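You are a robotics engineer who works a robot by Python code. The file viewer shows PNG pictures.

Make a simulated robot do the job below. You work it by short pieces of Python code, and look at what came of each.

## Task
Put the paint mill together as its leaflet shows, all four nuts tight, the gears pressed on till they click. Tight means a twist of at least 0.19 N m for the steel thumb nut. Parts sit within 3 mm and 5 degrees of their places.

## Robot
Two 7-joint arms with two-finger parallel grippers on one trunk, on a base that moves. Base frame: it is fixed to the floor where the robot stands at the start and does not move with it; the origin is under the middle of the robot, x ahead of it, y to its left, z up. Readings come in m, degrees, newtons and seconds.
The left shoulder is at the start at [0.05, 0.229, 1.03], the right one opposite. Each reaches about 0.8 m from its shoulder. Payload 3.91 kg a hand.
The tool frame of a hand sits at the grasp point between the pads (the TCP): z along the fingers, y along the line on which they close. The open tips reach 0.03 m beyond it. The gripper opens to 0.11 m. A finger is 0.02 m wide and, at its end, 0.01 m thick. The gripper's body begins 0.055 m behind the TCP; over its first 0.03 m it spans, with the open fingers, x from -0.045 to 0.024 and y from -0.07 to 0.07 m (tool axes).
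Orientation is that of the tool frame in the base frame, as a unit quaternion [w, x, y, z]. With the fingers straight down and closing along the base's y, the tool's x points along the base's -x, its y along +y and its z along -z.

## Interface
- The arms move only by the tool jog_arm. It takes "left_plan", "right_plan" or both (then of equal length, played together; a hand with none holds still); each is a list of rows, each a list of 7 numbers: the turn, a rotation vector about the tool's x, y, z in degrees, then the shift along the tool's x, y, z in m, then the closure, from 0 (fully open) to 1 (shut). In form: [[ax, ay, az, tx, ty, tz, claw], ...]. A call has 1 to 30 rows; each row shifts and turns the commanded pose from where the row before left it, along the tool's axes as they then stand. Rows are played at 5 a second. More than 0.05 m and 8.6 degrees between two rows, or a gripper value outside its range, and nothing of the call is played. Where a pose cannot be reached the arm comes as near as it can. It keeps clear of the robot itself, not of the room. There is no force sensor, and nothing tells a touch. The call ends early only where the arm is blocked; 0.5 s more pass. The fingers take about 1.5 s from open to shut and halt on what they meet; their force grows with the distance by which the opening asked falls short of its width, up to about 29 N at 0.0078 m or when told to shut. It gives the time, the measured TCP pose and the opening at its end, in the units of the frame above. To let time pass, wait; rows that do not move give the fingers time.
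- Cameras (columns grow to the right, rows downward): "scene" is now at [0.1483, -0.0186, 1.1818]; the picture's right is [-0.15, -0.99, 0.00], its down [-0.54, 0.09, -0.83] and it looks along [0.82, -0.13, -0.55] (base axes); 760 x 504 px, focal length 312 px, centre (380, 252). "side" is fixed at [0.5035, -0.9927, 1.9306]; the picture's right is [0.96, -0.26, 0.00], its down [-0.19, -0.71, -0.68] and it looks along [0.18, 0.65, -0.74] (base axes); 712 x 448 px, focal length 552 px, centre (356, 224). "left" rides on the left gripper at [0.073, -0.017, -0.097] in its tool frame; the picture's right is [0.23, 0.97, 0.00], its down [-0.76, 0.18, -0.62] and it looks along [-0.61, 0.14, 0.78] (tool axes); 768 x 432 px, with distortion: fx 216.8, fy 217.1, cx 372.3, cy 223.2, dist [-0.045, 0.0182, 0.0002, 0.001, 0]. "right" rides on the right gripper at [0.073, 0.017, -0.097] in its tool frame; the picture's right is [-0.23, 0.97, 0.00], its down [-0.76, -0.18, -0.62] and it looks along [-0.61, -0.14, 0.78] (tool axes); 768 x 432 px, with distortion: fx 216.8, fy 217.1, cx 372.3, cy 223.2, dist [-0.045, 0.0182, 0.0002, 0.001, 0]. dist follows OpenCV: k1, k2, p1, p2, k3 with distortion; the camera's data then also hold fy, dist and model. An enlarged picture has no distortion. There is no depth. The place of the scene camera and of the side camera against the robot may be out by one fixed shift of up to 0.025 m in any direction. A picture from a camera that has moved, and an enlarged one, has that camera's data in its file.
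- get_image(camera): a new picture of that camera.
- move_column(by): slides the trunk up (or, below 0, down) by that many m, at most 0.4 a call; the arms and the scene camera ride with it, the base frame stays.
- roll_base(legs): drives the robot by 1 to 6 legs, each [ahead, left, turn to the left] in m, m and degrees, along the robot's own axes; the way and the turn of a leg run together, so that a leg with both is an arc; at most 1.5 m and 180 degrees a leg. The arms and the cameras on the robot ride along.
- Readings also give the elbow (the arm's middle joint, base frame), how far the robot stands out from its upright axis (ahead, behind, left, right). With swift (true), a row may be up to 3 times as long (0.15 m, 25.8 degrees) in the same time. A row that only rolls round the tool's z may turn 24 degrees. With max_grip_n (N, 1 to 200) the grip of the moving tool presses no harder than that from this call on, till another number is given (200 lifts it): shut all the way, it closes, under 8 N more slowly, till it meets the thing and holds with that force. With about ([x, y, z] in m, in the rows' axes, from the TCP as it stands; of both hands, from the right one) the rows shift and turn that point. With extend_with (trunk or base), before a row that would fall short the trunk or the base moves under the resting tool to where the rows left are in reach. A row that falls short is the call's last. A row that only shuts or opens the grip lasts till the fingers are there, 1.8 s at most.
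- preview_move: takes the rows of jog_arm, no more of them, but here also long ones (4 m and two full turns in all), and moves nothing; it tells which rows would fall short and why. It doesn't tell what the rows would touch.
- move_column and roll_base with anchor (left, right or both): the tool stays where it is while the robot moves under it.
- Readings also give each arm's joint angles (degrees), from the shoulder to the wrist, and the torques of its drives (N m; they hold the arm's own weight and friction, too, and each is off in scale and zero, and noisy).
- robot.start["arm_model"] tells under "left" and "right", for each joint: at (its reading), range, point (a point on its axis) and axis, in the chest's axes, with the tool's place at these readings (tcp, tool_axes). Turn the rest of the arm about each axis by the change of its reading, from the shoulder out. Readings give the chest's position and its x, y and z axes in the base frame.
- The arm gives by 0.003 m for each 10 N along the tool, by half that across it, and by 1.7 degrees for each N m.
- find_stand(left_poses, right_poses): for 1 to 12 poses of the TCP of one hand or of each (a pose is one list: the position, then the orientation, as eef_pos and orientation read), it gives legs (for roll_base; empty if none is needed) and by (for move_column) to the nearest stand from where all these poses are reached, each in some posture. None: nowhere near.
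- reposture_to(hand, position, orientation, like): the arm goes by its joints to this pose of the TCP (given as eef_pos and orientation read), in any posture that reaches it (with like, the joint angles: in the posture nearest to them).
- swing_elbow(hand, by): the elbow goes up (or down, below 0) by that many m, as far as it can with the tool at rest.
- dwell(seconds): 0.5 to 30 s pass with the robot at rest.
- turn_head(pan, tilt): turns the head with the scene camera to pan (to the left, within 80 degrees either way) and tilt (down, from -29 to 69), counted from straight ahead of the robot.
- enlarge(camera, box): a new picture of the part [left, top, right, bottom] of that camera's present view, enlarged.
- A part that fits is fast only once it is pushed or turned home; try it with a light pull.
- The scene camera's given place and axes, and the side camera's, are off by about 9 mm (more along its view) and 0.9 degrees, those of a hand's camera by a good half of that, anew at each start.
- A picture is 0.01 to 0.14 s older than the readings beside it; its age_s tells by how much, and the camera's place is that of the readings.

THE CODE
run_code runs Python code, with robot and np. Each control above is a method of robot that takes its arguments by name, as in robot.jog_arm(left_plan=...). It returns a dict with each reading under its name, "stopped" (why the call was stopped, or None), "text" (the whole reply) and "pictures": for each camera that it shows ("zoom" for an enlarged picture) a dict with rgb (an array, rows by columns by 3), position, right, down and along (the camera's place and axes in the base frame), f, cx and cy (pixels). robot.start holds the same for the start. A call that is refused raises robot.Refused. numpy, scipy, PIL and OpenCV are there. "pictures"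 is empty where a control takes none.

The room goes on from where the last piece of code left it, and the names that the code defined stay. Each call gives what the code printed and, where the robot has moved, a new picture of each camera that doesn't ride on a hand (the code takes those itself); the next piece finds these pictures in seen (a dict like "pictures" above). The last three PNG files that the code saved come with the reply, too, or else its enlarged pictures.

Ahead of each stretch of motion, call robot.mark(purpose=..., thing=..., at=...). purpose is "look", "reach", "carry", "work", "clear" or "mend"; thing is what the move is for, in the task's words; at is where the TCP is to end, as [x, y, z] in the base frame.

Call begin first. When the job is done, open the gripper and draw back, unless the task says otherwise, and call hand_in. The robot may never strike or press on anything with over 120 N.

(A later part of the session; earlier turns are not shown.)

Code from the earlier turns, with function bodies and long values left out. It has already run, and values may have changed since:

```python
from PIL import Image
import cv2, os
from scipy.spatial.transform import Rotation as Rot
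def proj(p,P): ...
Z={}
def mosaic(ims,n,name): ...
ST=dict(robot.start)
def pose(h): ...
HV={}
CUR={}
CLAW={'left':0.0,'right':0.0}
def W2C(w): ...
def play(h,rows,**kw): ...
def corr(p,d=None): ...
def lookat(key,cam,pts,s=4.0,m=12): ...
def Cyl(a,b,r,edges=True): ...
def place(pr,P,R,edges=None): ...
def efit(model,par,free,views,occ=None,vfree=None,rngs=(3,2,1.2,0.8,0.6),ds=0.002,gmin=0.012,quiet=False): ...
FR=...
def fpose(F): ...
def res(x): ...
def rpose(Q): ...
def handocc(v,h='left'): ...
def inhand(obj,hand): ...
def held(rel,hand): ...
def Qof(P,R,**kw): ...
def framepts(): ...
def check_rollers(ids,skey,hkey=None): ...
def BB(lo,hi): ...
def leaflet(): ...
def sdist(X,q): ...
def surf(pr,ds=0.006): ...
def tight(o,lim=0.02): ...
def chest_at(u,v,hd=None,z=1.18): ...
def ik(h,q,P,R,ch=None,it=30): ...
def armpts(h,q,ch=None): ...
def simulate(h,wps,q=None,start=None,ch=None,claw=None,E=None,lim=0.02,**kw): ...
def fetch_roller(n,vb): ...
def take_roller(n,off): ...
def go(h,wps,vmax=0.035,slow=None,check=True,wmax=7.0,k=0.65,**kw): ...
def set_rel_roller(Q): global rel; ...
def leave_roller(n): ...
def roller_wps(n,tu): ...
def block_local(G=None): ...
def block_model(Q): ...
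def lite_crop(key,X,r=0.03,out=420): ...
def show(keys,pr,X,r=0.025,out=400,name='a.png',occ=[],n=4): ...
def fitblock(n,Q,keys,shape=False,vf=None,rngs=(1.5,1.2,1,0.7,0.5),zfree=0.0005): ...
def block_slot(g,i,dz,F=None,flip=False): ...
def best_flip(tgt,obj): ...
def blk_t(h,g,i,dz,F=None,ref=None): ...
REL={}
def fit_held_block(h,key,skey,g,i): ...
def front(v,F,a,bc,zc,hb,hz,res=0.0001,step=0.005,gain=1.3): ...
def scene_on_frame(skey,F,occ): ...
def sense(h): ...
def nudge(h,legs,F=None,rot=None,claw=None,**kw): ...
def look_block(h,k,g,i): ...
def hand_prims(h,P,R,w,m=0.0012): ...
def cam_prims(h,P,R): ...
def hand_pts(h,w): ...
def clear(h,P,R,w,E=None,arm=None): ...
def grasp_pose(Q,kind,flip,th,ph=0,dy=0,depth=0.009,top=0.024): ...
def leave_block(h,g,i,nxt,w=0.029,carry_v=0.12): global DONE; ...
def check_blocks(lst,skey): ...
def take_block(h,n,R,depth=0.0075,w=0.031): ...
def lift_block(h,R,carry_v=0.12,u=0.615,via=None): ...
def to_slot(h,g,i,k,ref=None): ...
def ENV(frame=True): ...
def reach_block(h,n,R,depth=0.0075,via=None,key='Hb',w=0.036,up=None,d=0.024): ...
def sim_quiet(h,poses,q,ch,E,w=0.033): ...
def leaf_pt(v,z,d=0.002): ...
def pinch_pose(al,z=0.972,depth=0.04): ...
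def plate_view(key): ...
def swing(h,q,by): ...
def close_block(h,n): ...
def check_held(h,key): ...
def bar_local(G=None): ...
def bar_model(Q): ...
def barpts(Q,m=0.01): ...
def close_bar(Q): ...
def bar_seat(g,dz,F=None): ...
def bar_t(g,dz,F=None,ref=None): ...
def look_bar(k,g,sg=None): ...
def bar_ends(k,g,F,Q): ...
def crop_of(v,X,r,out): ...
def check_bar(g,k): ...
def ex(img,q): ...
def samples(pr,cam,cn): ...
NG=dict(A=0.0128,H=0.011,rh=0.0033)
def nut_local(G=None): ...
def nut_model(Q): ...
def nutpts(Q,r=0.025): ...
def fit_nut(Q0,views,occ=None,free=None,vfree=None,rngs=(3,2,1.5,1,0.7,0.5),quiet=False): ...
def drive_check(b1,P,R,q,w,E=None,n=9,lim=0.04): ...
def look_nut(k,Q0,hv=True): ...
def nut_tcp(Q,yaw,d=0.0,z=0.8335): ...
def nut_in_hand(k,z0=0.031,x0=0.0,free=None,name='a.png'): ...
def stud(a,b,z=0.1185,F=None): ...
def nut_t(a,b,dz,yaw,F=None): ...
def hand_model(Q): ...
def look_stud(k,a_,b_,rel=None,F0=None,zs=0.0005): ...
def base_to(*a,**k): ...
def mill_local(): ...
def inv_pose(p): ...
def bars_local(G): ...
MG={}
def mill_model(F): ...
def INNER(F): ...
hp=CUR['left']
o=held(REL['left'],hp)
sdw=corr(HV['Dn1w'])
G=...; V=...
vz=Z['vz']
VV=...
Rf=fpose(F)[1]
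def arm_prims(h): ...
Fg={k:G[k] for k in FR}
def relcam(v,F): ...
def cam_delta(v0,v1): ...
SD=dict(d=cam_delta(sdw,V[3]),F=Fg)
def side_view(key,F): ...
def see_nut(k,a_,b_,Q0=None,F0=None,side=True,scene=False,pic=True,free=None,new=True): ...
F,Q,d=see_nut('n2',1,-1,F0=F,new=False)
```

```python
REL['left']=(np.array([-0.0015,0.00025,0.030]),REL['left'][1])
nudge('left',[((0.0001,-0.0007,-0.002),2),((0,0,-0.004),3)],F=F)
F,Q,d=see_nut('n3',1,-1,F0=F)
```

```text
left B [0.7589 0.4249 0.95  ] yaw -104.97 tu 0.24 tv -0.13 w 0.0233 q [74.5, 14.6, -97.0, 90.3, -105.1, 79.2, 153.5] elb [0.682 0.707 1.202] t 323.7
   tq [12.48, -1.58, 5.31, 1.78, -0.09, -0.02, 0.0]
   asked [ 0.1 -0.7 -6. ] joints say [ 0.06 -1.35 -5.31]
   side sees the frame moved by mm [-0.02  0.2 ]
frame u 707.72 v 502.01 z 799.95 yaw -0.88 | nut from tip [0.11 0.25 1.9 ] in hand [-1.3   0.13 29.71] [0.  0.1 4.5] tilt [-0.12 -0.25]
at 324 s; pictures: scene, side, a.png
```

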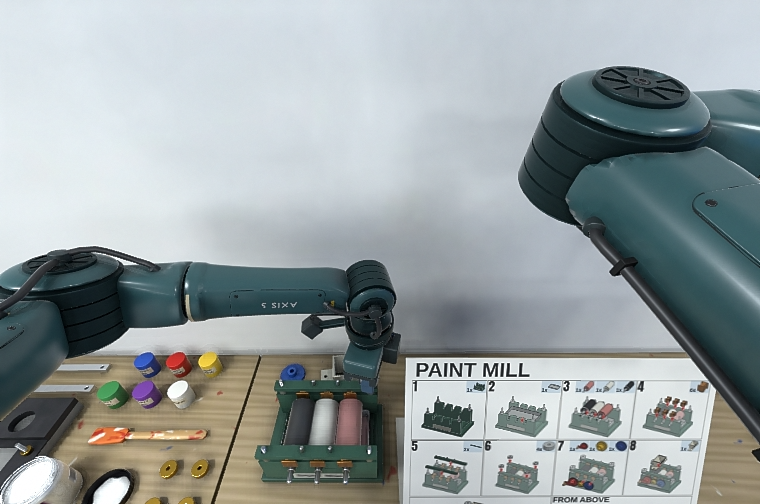

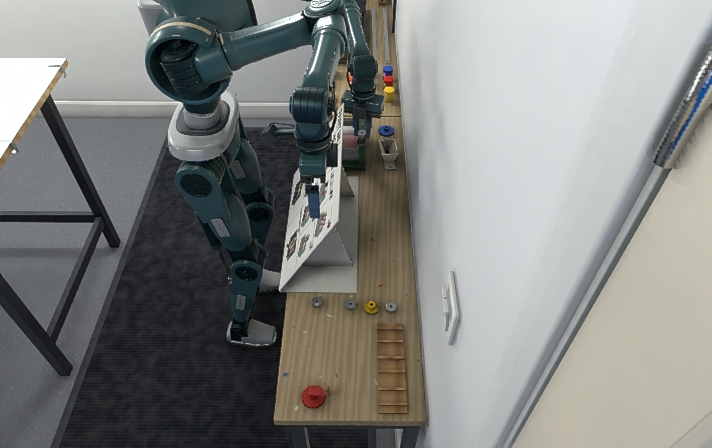

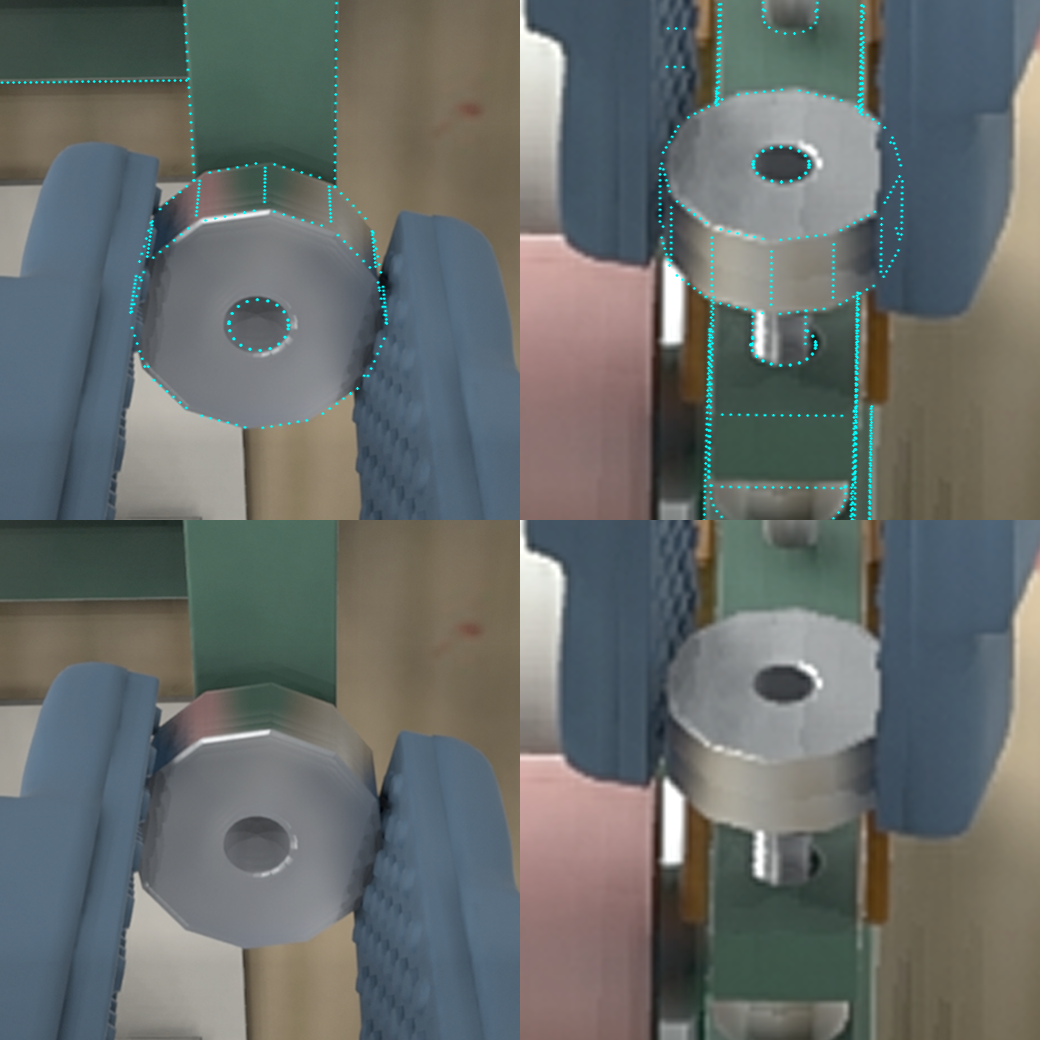

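```python
robot.mark(purpose='work',thing='steel thumb nut',at=[float(x) for x in CUR['left'][0]-[0,0,0.008]])
nudge('left',[((0,0,-0.003),3)],F=F)
F,Q,d=see_nut('n4',1,-1,F0=F)
```

```text
left B [0.7592 0.4248 0.9469] yaw -104.96 tu 0.19 tv -0.11 w 0.0233 q [74.2, 14.5, -97.2, 90.0, -105.4, 79.0, 153.3] elb [0.682 0.71  1.196] t 324.4
   tq [12.45, -2.0, 5.19, 1.14, -0.09, 0.02, 0.0]
   asked [ 0.  0. -3.] joints say [ 0.02  0.31 -3.3 ]
   side sees the frame moved by mm [-0.01  0.24]
frame u 707.85 v 502.03 z 799.57 yaw -0.84 | nut from tip [ 0.27 -0.07 -1.12] in hand [-1.44  0.21 29.97] [0.  0.1 2.7] tilt [-0.11 -0.19]
at 324 s; pictures: scene, side, a.png
```

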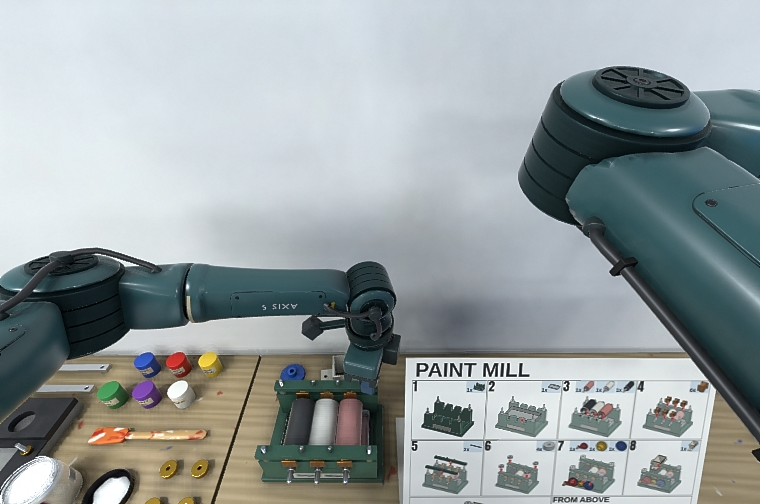

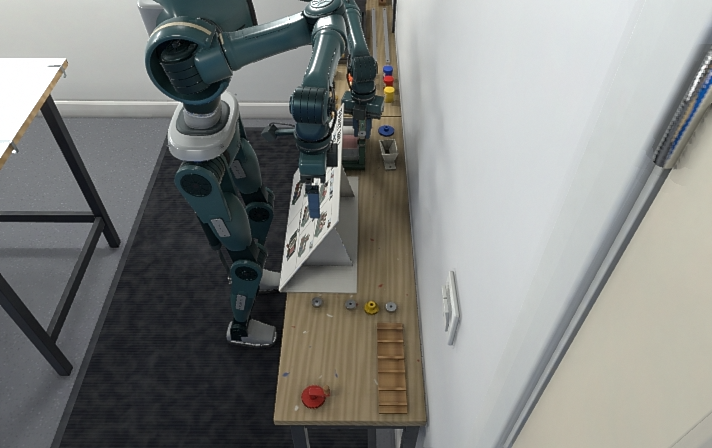

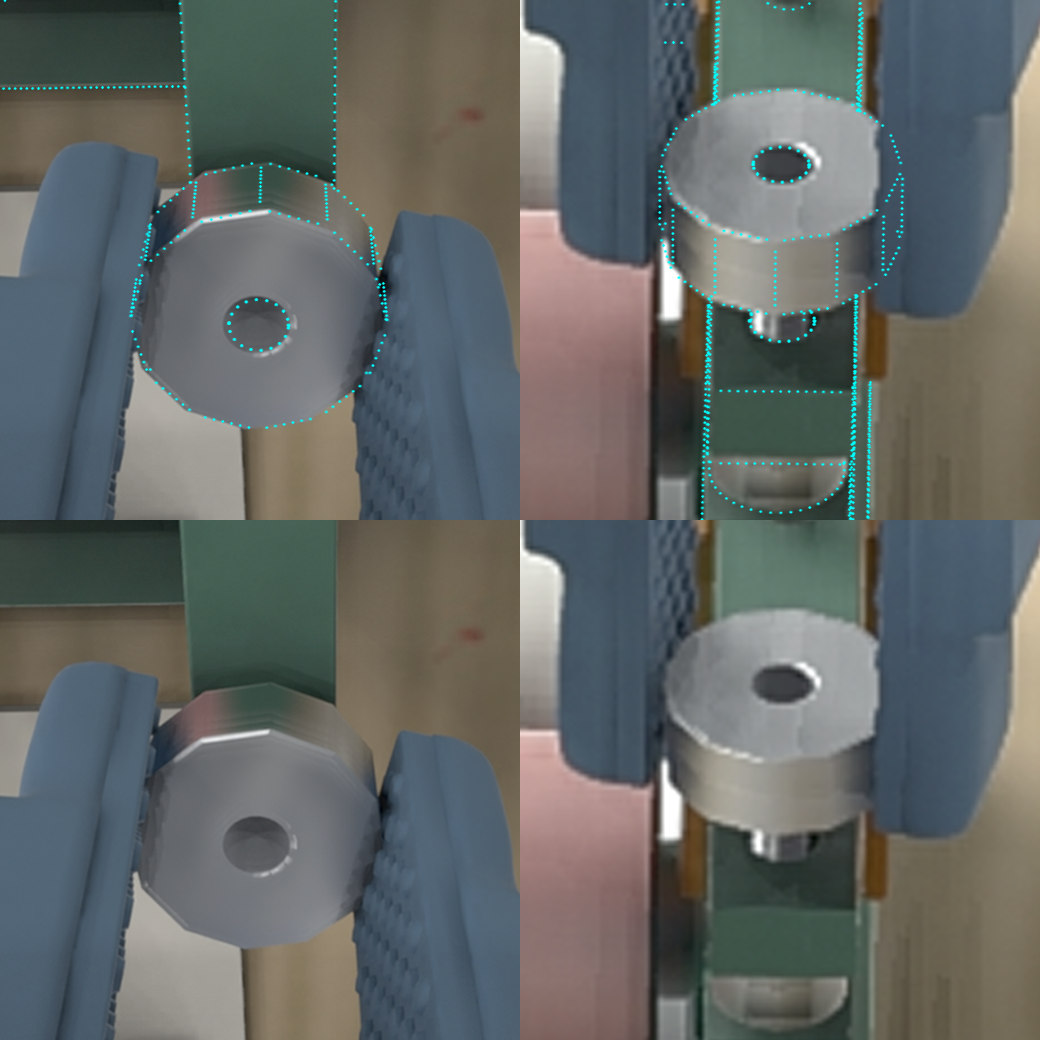

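```python
nudge('left',[((0,0,-0.003),3)],F=F)
F,Q,d=see_nut('n5',1,-1,F0=F)
```

```text
left B [0.7595 0.4252 0.9444] yaw -104.96 tu 0.24 tv -0.06 w 0.0237 q [74.0, 14.5, -97.3, 89.8, -105.6, 78.7, 153.2] elb [0.681 0.711 1.195] t 325.1
   tq [11.77, -1.6, 4.77, 1.33, -0.1, -0.28, -0.02]
   asked [ 0.  0. -3.] joints say [ 0.46  0.08 -2.09]
   side sees the frame moved by mm [0.01 0.26]
frame u 707.97 v 502.02 z 799.78 yaw -0.82 | nut from tip [ 0.4  0.6 -3.5] in hand [-1.21  0.13 29.67] [0.  0.1 1.7] tilt [-0.06 -0.24]
at 325 s; pictures: scene, side, a.png
```

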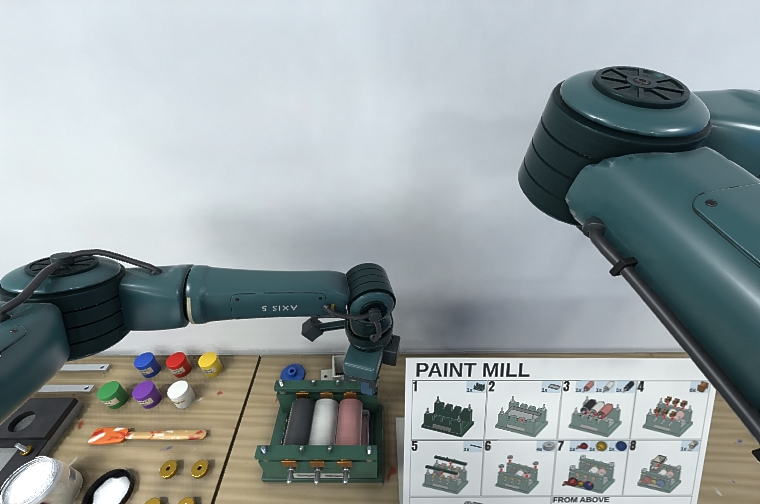

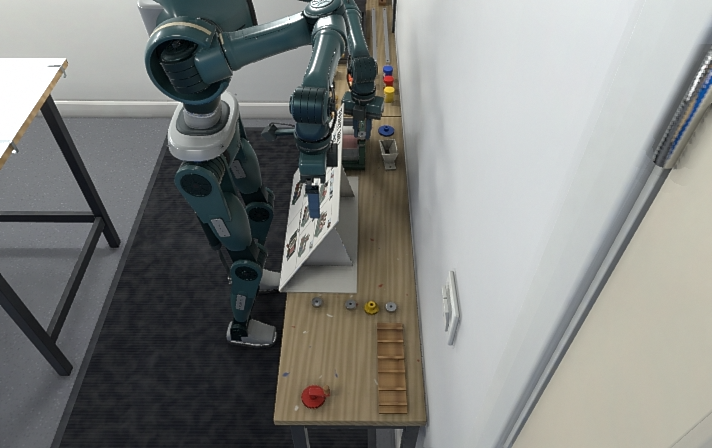

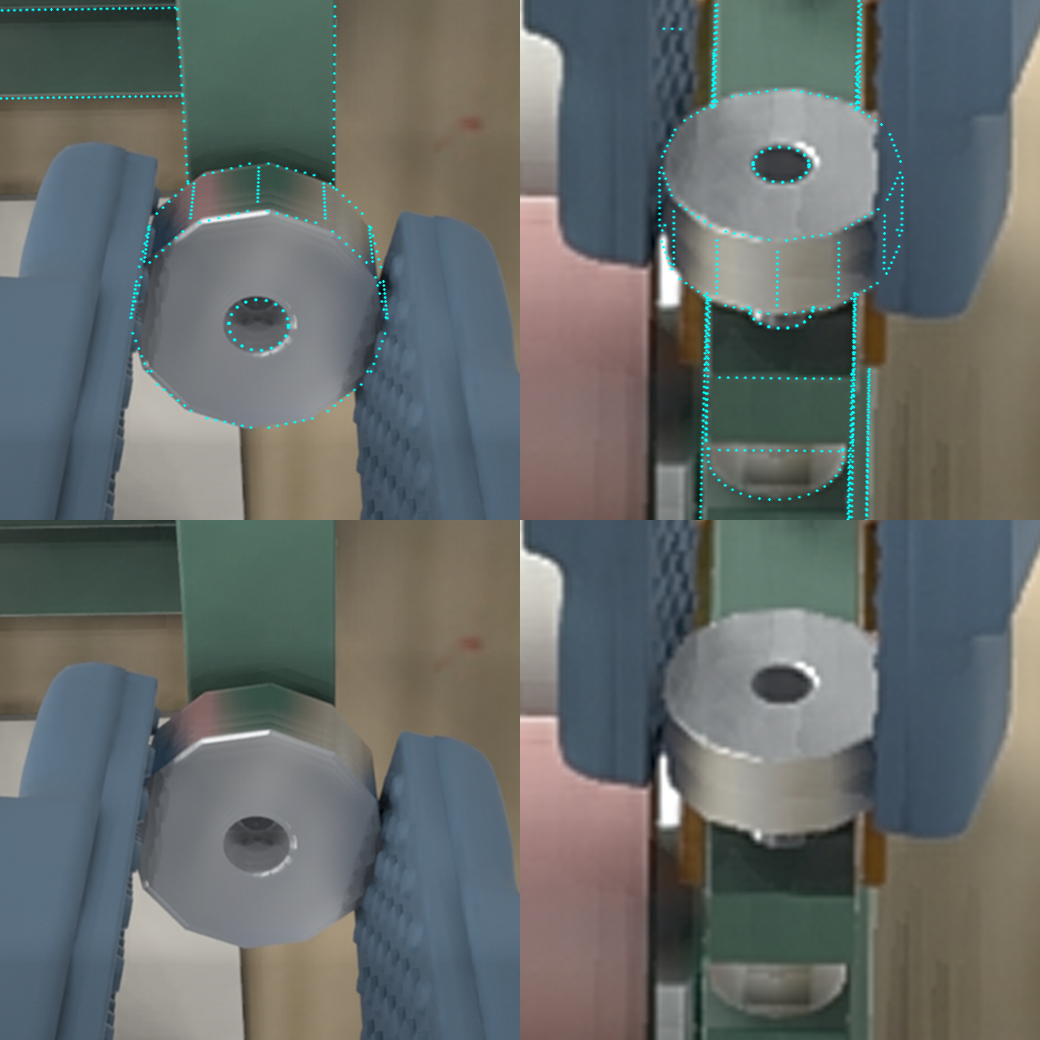

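```python
LOG=[(0,d[2])]
n=22; rows=[[0,0,180/n,0,0,0.0013/n,1.0]]*n
r=play('left',rows,about=[-0.0009,0.0,0.03])
F,Q,d=see_nut('n6',1,-1,F0=F); LOG.append((180,d[2]))
```

```text
left B [0.7591 0.423  0.9431] yaw 74.74 tu 0.04 tv -0.02 w 0.0236 q [82.2, 12.1, -108.0, 89.4, -97.8, 70.4, -25.1] elb [0.692 0.697 1.238] t 329.9
   tq [11.27, -1.62, 4.05, 0.86, 0.24, -0.29, 0.01]
   side sees the frame moved by mm [ 0.02 -0.02]
frame u 708.49 v 503.79 z 799.60 yaw -0.73 | nut from tip [ 0.19 -1.05 -4.28] in hand [-1.25 -0.27 29.26] [-0.1  0.   3.7] tilt [-0.02 -0.04]
at 330 s; pictures: scene, side, a.png
```

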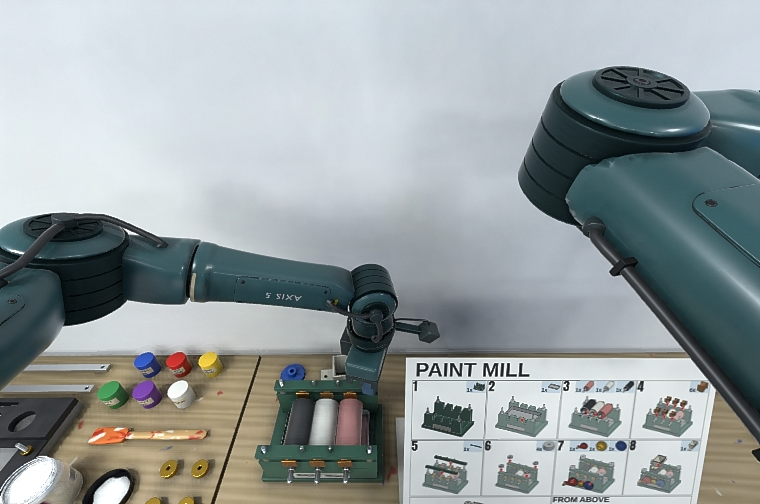

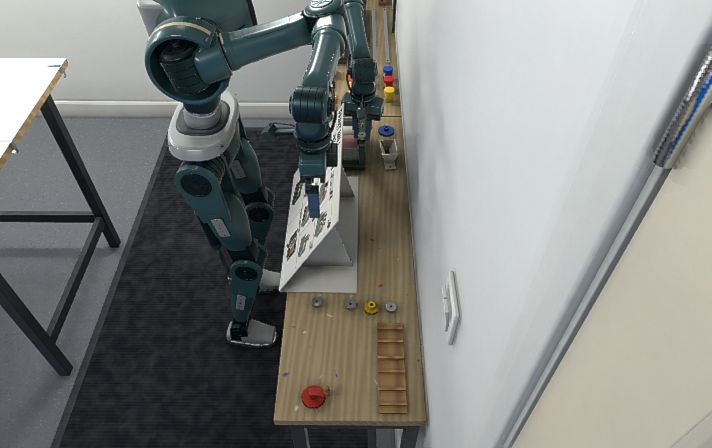

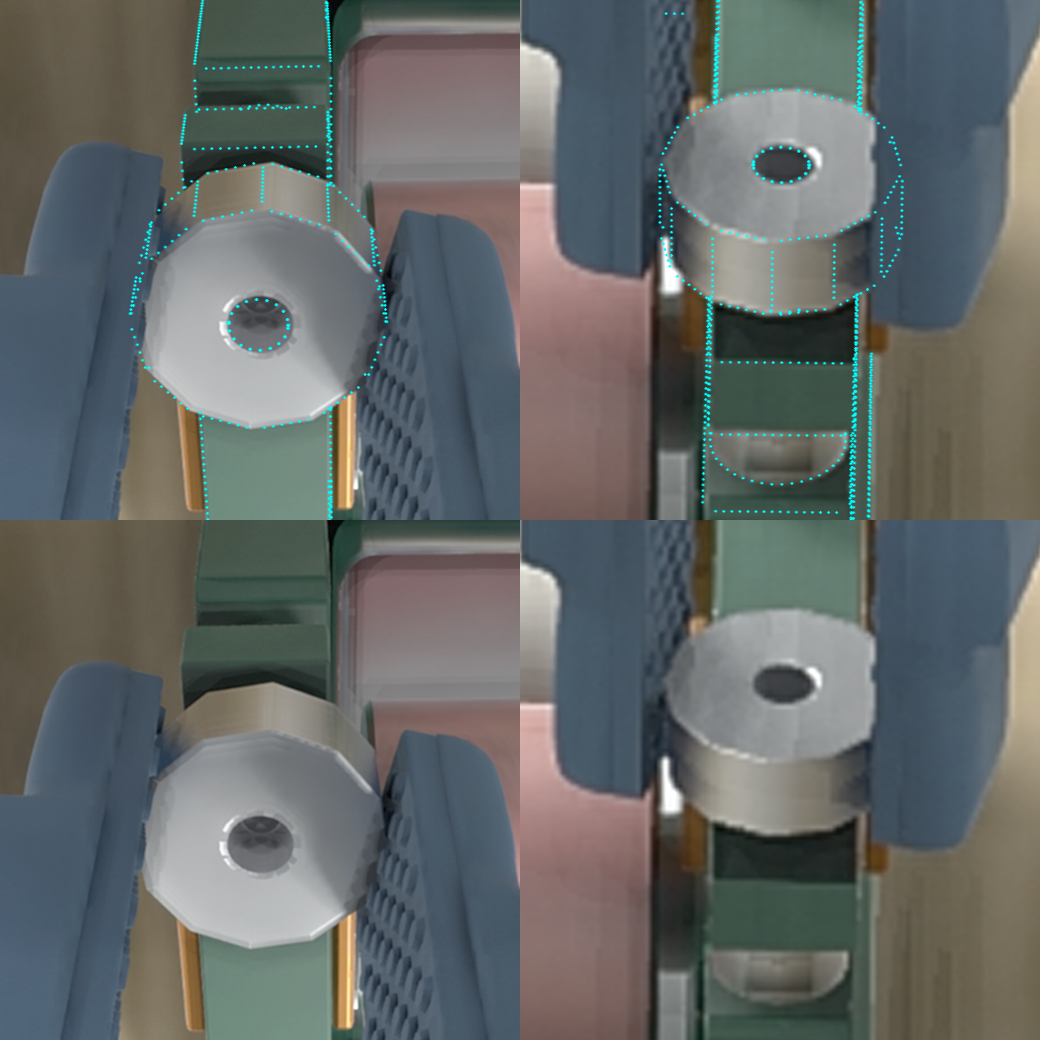

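```python
co=W2C(0.034)
r=play('left',[[0,0,0,0,0,0,co]]+[[0,0,-22.5,0,0,0,co]]*8)
def on_stud(F,a_,b_,z,yaw=None):
    return Qof(stud(a_,b_,0.1185+z,F),CUR['left'][1]@np.diag([-1.,1,-1]))
F,Q,d=see_nut('n7',1,-1,F0=F,Q0=on_stud(F,1,-1,-0.005)); LOG.append((180,d[2]))
```

```text
left B [0.7587 0.4235 0.94  ] yaw -104.89 tu 0.11 tv 0.13 w 0.0335 q [74.0, 14.0, -98.3, 89.4, -105.9, 77.9, 153.7] elb [0.684 0.706 1.198] t 332.3
   tq [12.37, -1.05, 5.19, 2.06, 0.08, 0.08, -0.02]
   side sees the frame moved by mm [-0.02  0.23]
frame u 708.14 v 501.87 z 798.75 yaw -0.73 | nut from tip [ 0.27  0.22 -4.95] in hand [ 0.18  0.62 27.73] [0.  0.  2.6] tilt [ 0.13 -0.11]
at 332 s; pictures: scene, side, a.png
```

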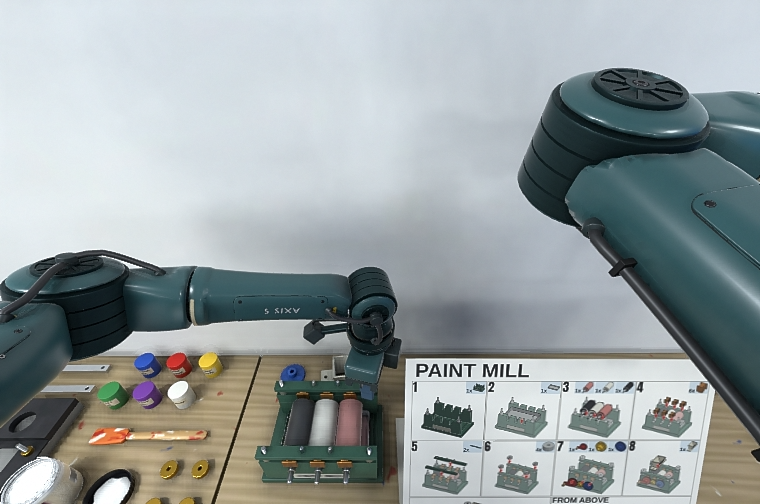

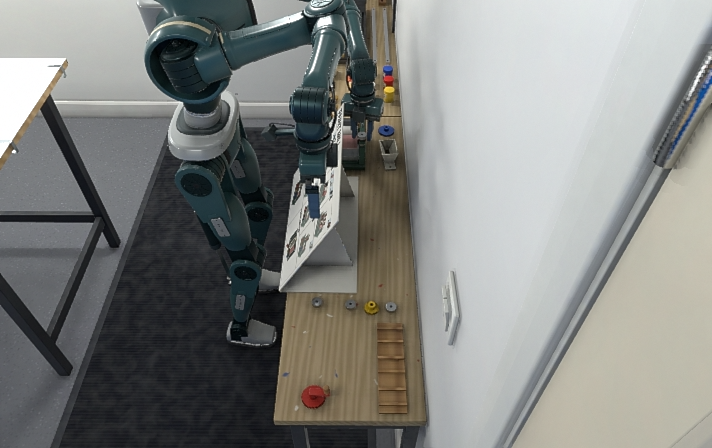

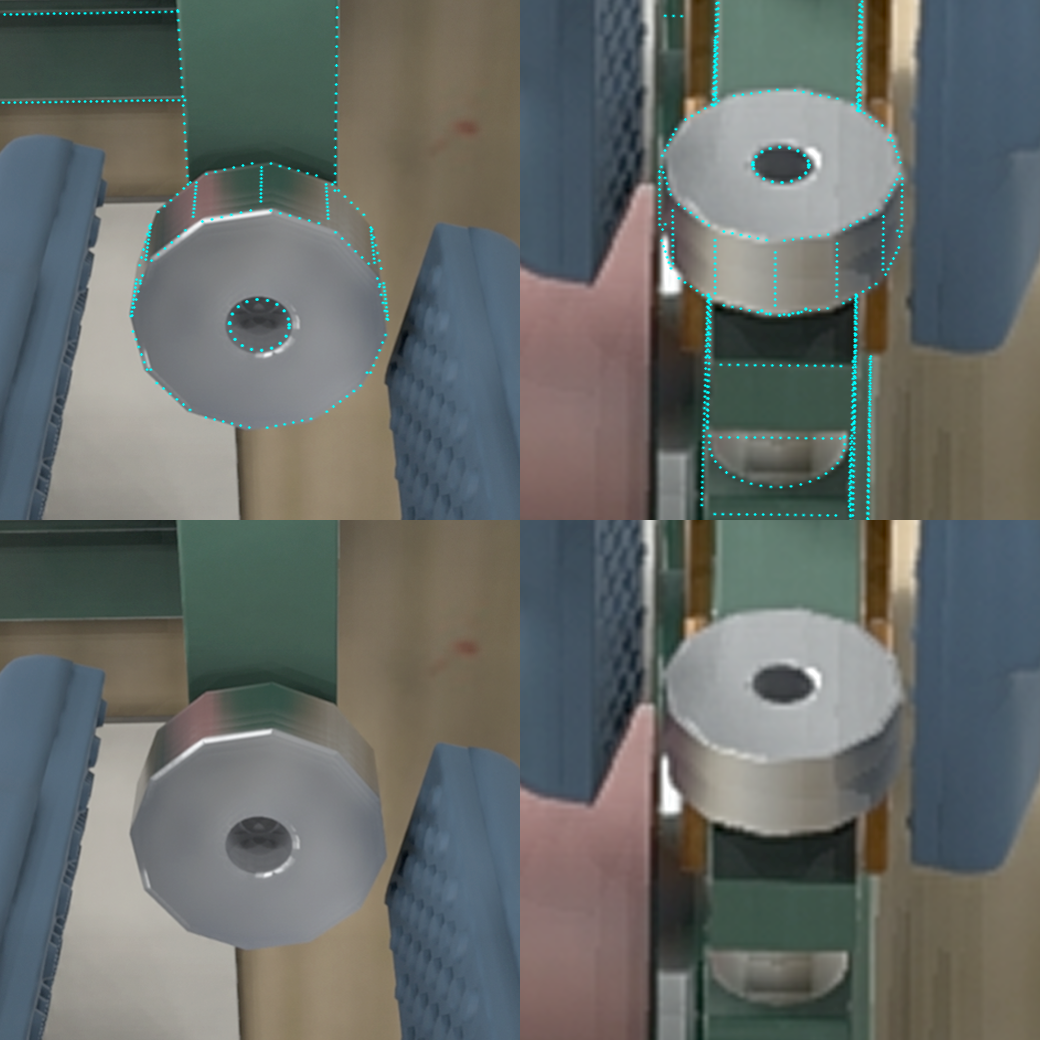

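```python
def regrip_rows(Q,want=(-0.0005,0.0002,0.0296)):
    r=inhand(rpose(Q),CUR['left'])[0]; e=r-np.array(want); c=CLAW['left']
    return [[0,0,0,*map(float,e/2),c]]*2+[[0,0,0,0,0,0,1.0]]
def turn_rows(deg,pitch=0.003,step=22.5,c=1.0):
    n=int(np.ceil(abs(deg)/step-1e-6)); return [[0,0,deg/n,0,0,pitch*deg/360/n,c]]*n
rows=regrip_rows(Q)+turn_rows(180)
try:
    r=play('left',rows,max_grip_n=12)
except robot.Refused as e:
    print('refused',e)
```

```text
left B [0.7595 0.424  0.9419] yaw 74.86 tu 0.03 tv 0.10 w 0.0237 q [81.9, 12.3, -108.1, 89.4, -98.3, 70.2, -25.0] elb [0.69  0.697 1.236] t 335.7
   tq [12.28, -1.56, 5.31, 1.34, 0.05, -0.56, 0.08]
at 336 s; pictures: scene, side
```

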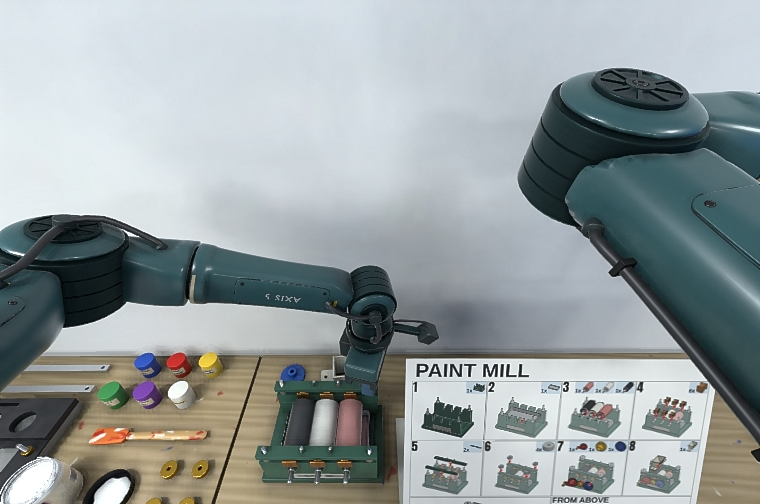

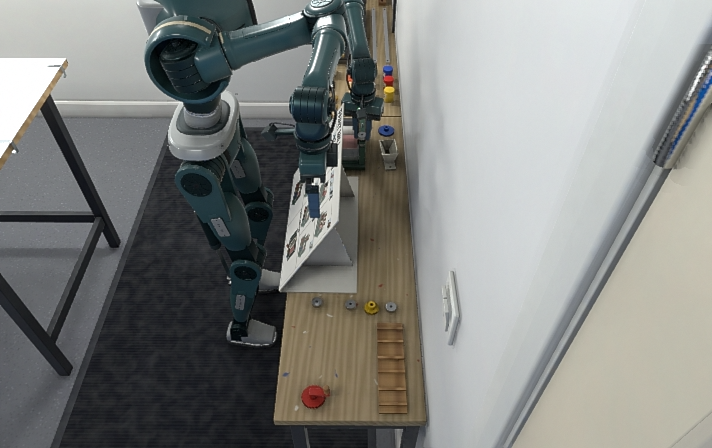

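```python
def wind_back(deg=180):
    n=int(np.ceil(deg/23.9)); return play('left',[[0,0,0,0,0,0,co]]+[[0,0,-deg/n,0,0,0,co]]*n)
r=wind_back()
F,Q,d=see_nut('n8',1,-1,F0=F,Q0=on_stud(F,1,-1,-0.0062)); LOG.append((360,d[2]))
```

```text
left B [0.7601 0.4242 0.9418] yaw -104.89 tu 0.12 tv 0.20 w 0.0335 q [74.3, 14.1, -98.2, 89.4, -105.6, 78.0, 153.5] elb [0.684 0.707 1.2  ] t 338.1
   tq [12.28, -0.79, 5.47, 2.12, 0.04, 0.09, -0.01]
   side sees the frame moved by mm [-0.01  0.28]
frame u 708.07 v 502.11 z 800.23 yaw -0.75 | nut from tip [ 0.35  0.16 -5.37] in hand [-0.71 -0.61 28.48] [-0.  0. -1.] tilt [ 0.2  -0.12]
at 338 s; pictures: scene, side, a.png
```

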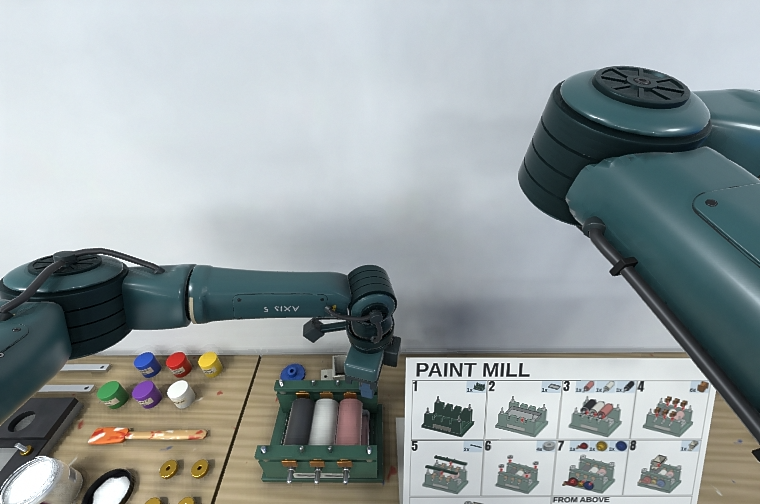

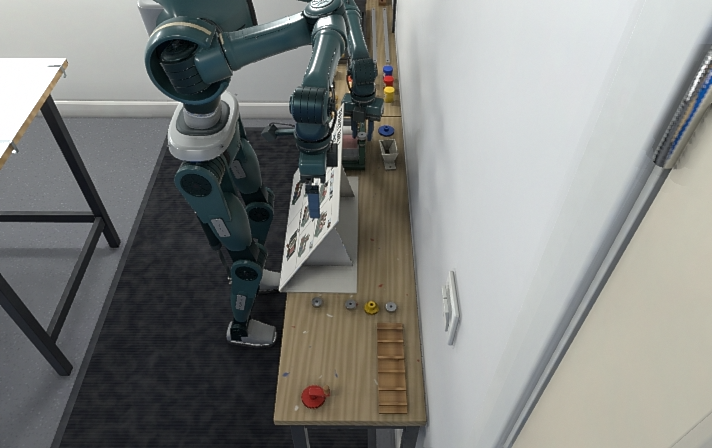

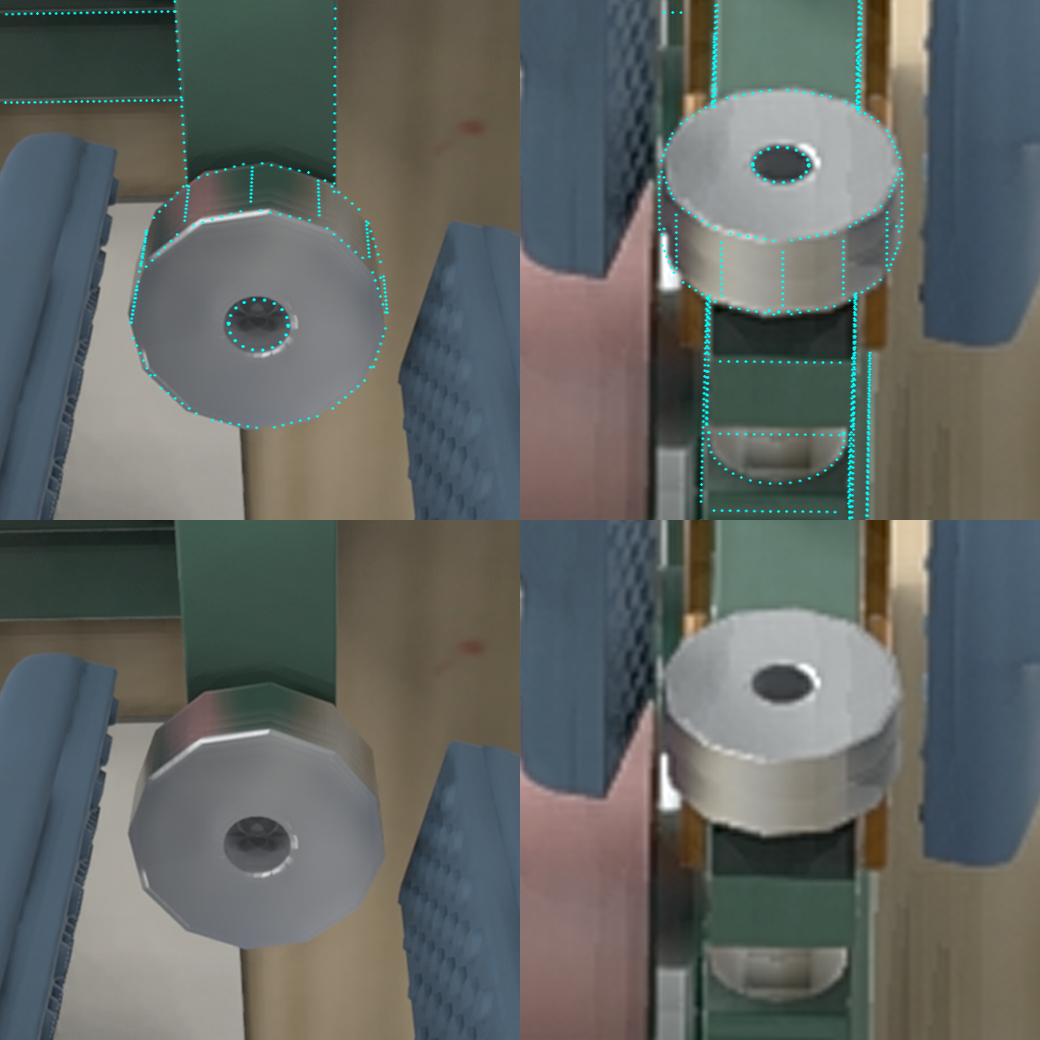

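```python
import io,contextlib
def quiet(f,*a,**k):
    with contextlib.redirect_stdout(io.StringIO()): return f(*a,**k)
def regrip_rows(Q,want=(-0.0005,0.0001,0.0294),gain=0.55):
    r=inhand(rpose(Q),CUR['left'])[0]; e=r-np.array(want); c=CLAW['left']; e=np.where(np.abs(e)<[0.0004,0.0004,0.0006],0,e)*gain
    return ([[0,0,0,*map(float,e),c]] if np.any(e!=0) else [])+[[0,0,0,0,0,0,1.0]]
def stroke(k,a_,b_,F,Q,deg=180,N=12,pic=False,**kw):
    quiet(play,'left',regrip_rows(Q)+turn_rows(deg,0.001),max_grip_n=N); tq=ST['left_joint torques']; w=ST['left_gripper_width']; q7=ST['left_joint angles'][6]
    print(f'turned {deg}: q7 {q7} tq {tq} w {w}')
    if abs(tq[6])>0.14: return F,Q,None
    z=(fpose(F)[1].T@(rpose(Q)[0]-stud(a_,b_,F=F)))[2]
    quiet(wind_back,deg)
    return see_nut(k,a_,b_,F0=F,Q0=on_stud(F,a_,b_,z-deg/360*0.001),pic=pic,**kw)
for i in range(4):
    F,Q,d=stroke('nx',1,-1,F,Q,pic=(i==3))
    if d is None: break
    LOG.append((LOG[-1][0]+180,d[2]))
    if LOG[-2][1]-LOG[-1][1]<0.0002: break
print([(a,round(b*1000,2)) for a,b in LOG])
```

```text
turned 180: q7 -25.1 tq [12.67, -1.35, 5.86, 1.51, -0.04, -0.19, -0.04] w 0.0238
   side sees the frame moved by mm [-0.01  0.23]
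frame u 707.86 v 502.13 z 798.82 yaw -0.90 | nut from tip [ 0.27  0.16 -5.92] in hand [-0.07  0.19 28.81] [0.  0.  1.5] tilt [ 0.16 -0.11]
turned 180: q7 -25.0 tq [11.99, -1.92, 5.04, 1.27, 0.25, 0.01, -0.02] w 0.0236
   side sees the frame moved by mm [-0.    0.09]
frame u 707.20 v 502.18 z 798.63 yaw -0.78 | nut from tip [ 0.23  0.08 -6.54] in hand [-0.6   0.2  28.31] [0. 0. 2.] tilt [-0.13 -0.16]
turned 180: q7 -25.0 tq [11.61, -1.02, 4.2, 1.4, 0.37, -0.03, -0.03] w 0.0236
   side sees the frame moved by mm [0.   0.25]
frame u 708.41 v 502.01 z 798.87 yaw -0.80 | nut from tip [ 0.24  0.23 -6.96] in hand [-0.86 -0.13 28.38] [-0.   0.   0.2] tilt [-0.06 -0.12]
turned 180: q7 -24.9 tq [12.58, -1.27, 5.21, 1.42, 0.31, 0.07, -0.03] w 0.0235
   side sees the frame moved by mm [-0.01  0.27]
frame u 707.70 v 502.51 z 799.94 yaw -0.79 | nut from tip [ 0.26  0.18 -7.39] in hand [ 0.16  0.13 29.35] [-0.   0.   2.7] tilt [ 0.09 -0.21]
[(0, np.float64(-3.5)), (180, np.float64(-4.28)), (180, np.float64(-4.95)), (360, np.float64(-5.37)), (540, np.float64(-5.92)), (720, np.float64(-6.54)), (900, np.float64(-6.96)), (1080, np.float64(-7.39))]
at 361 s; pictures: scene, side, a.png
```

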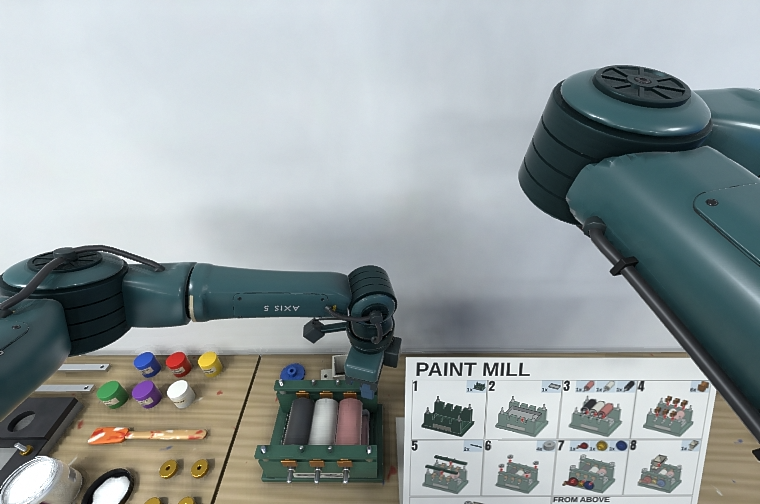

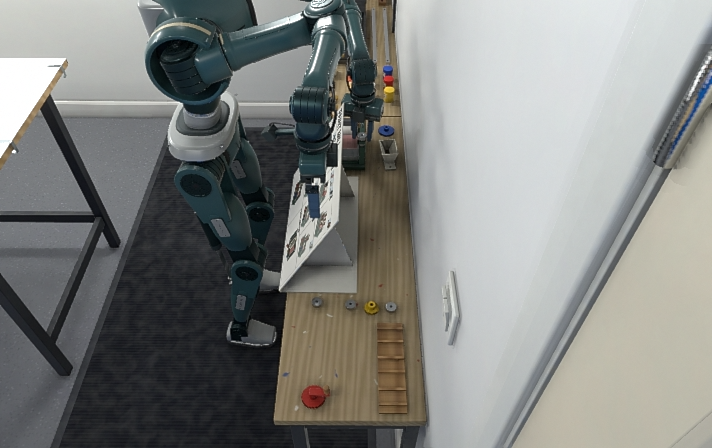

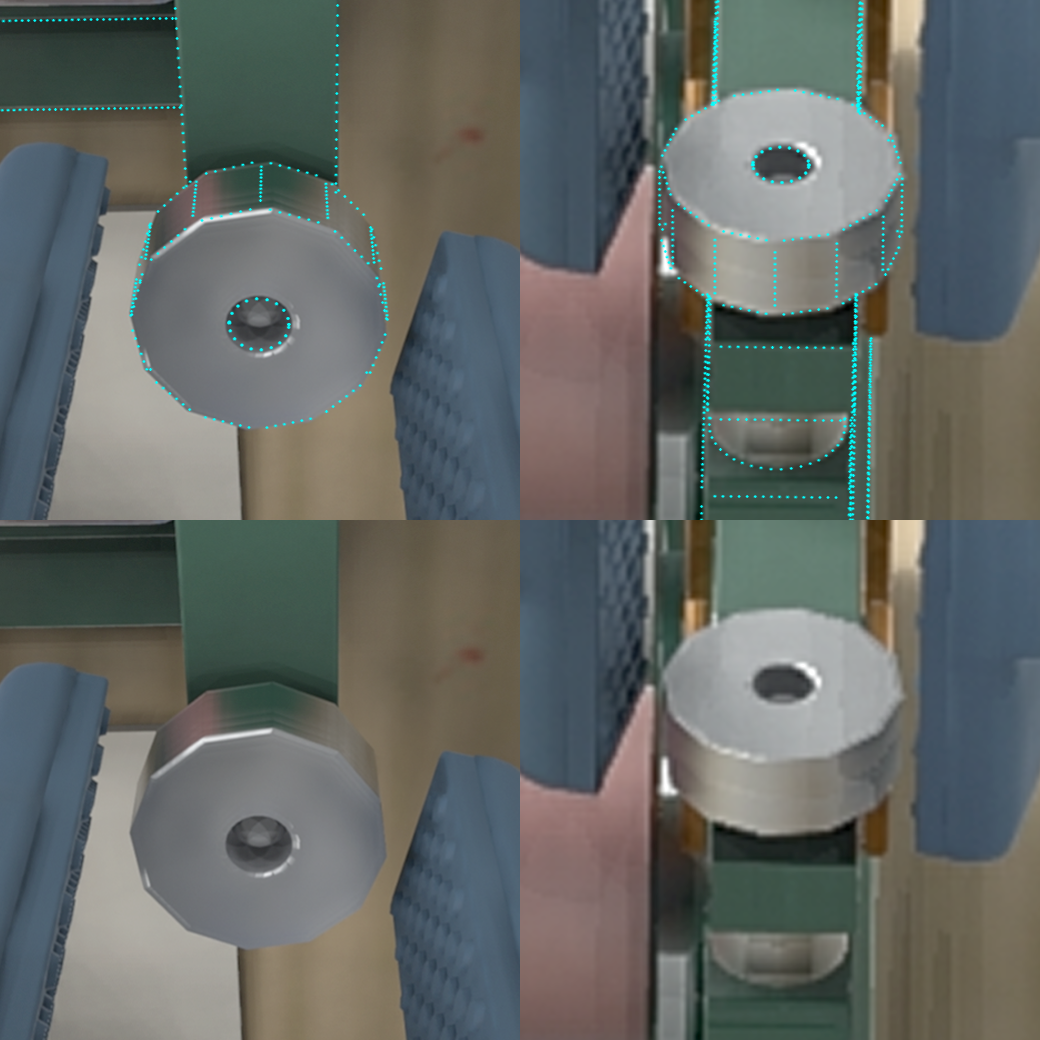

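```python
def feel(F,Q,deg=180,step=60,N=12,thr=0.13):
    done=0; pre=regrip_rows(Q)
    while done<deg-1e-6:
        quiet(play,'left',pre+turn_rows(step,0.001),max_grip_n=N); pre=[]; done+=step; tq=ST['left_joint torques']
        print(f"   {done}: q7 {ST['left_joint angles'][6]} tq {tq} w {ST['left_gripper_width']}")
        if abs(tq[6])>thr: return done,True
    return done,False
F,Q,d=stroke('nx',1,-1,F,Q); LOG.append((LOG[-1][0]+180,d[2]))
for i in range(2):
    done,hit=feel(F,Q)
    if hit: break
    quiet(wind_back,180); F,Q,d=see_nut('nx',1,-1,F0=F,Q0=on_stud(F,1,-1,d[2]-0.0005)); LOG.append((LOG[-1][0]+180,d[2]))
    if LOG[-2][1]-LOG[-1][1]<0.0002: break
print([(a,round(b*1000,2)) for a,b in LOG])
```

```text
turned 180: q7 -24.9 tq [11.39, -1.56, 4.17, 1.88, 0.49, -0.02, -0.01] w 0.0239
   side sees the frame moved by mm [0.01 0.26]
frame u 707.92 v 502.01 z 799.75 yaw -0.75 | nut from tip [ 0.21  0.18 -7.92] in hand [-0.52 -0.92 28.41] [0.  0.  4.2] tilt [-0.04 -0.2 ]
   60: q7 94.1 tq [12.62, -1.57, 4.51, 2.11, 0.6, 0.34, -0.03] w 0.0234
   120: q7 35.3 tq [12.53, -1.28, 4.09, 1.3, 0.68, 0.83, -0.01] w 0.0234
   180: q7 -24.5 tq [12.67, -0.45, 4.59, 1.96, 0.75, 0.72, -0.09] w 0.0235
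   side sees the frame moved by mm [0.   0.29]
frame u 707.76 v 502.58 z 799.71 yaw -0.80 | nut from tip [ 0.26  0.16 -8.37] in hand [-0.48  0.85 28.73] [0.  0.  2.6] tilt [ 0.13 -0.13]
   60: q7 93.8 tq [13.16, -1.24, 5.27, 1.63, -0.09, 0.13, 0.02] w 0.0236
   120: q7 34.8 tq [12.35, -0.89, 5.27, 1.49, 0.03, 0.01, -0.16] w 0.0251
[(0, np.float64(-3.5)), (180, np.float64(-4.28)), (180, np.float64(-4.95)), (360, np.float64(-5.37)), (540, np.float64(-5.92)), (720, np.float64(-6.54)), (900, np.float64(-6.96)), (1080, np.float64(-7.39)), (1260, np.float64(-7.92)), (1440, np.float64(-8.37))]
at 377 s; pictures: scene, side, a.png
```

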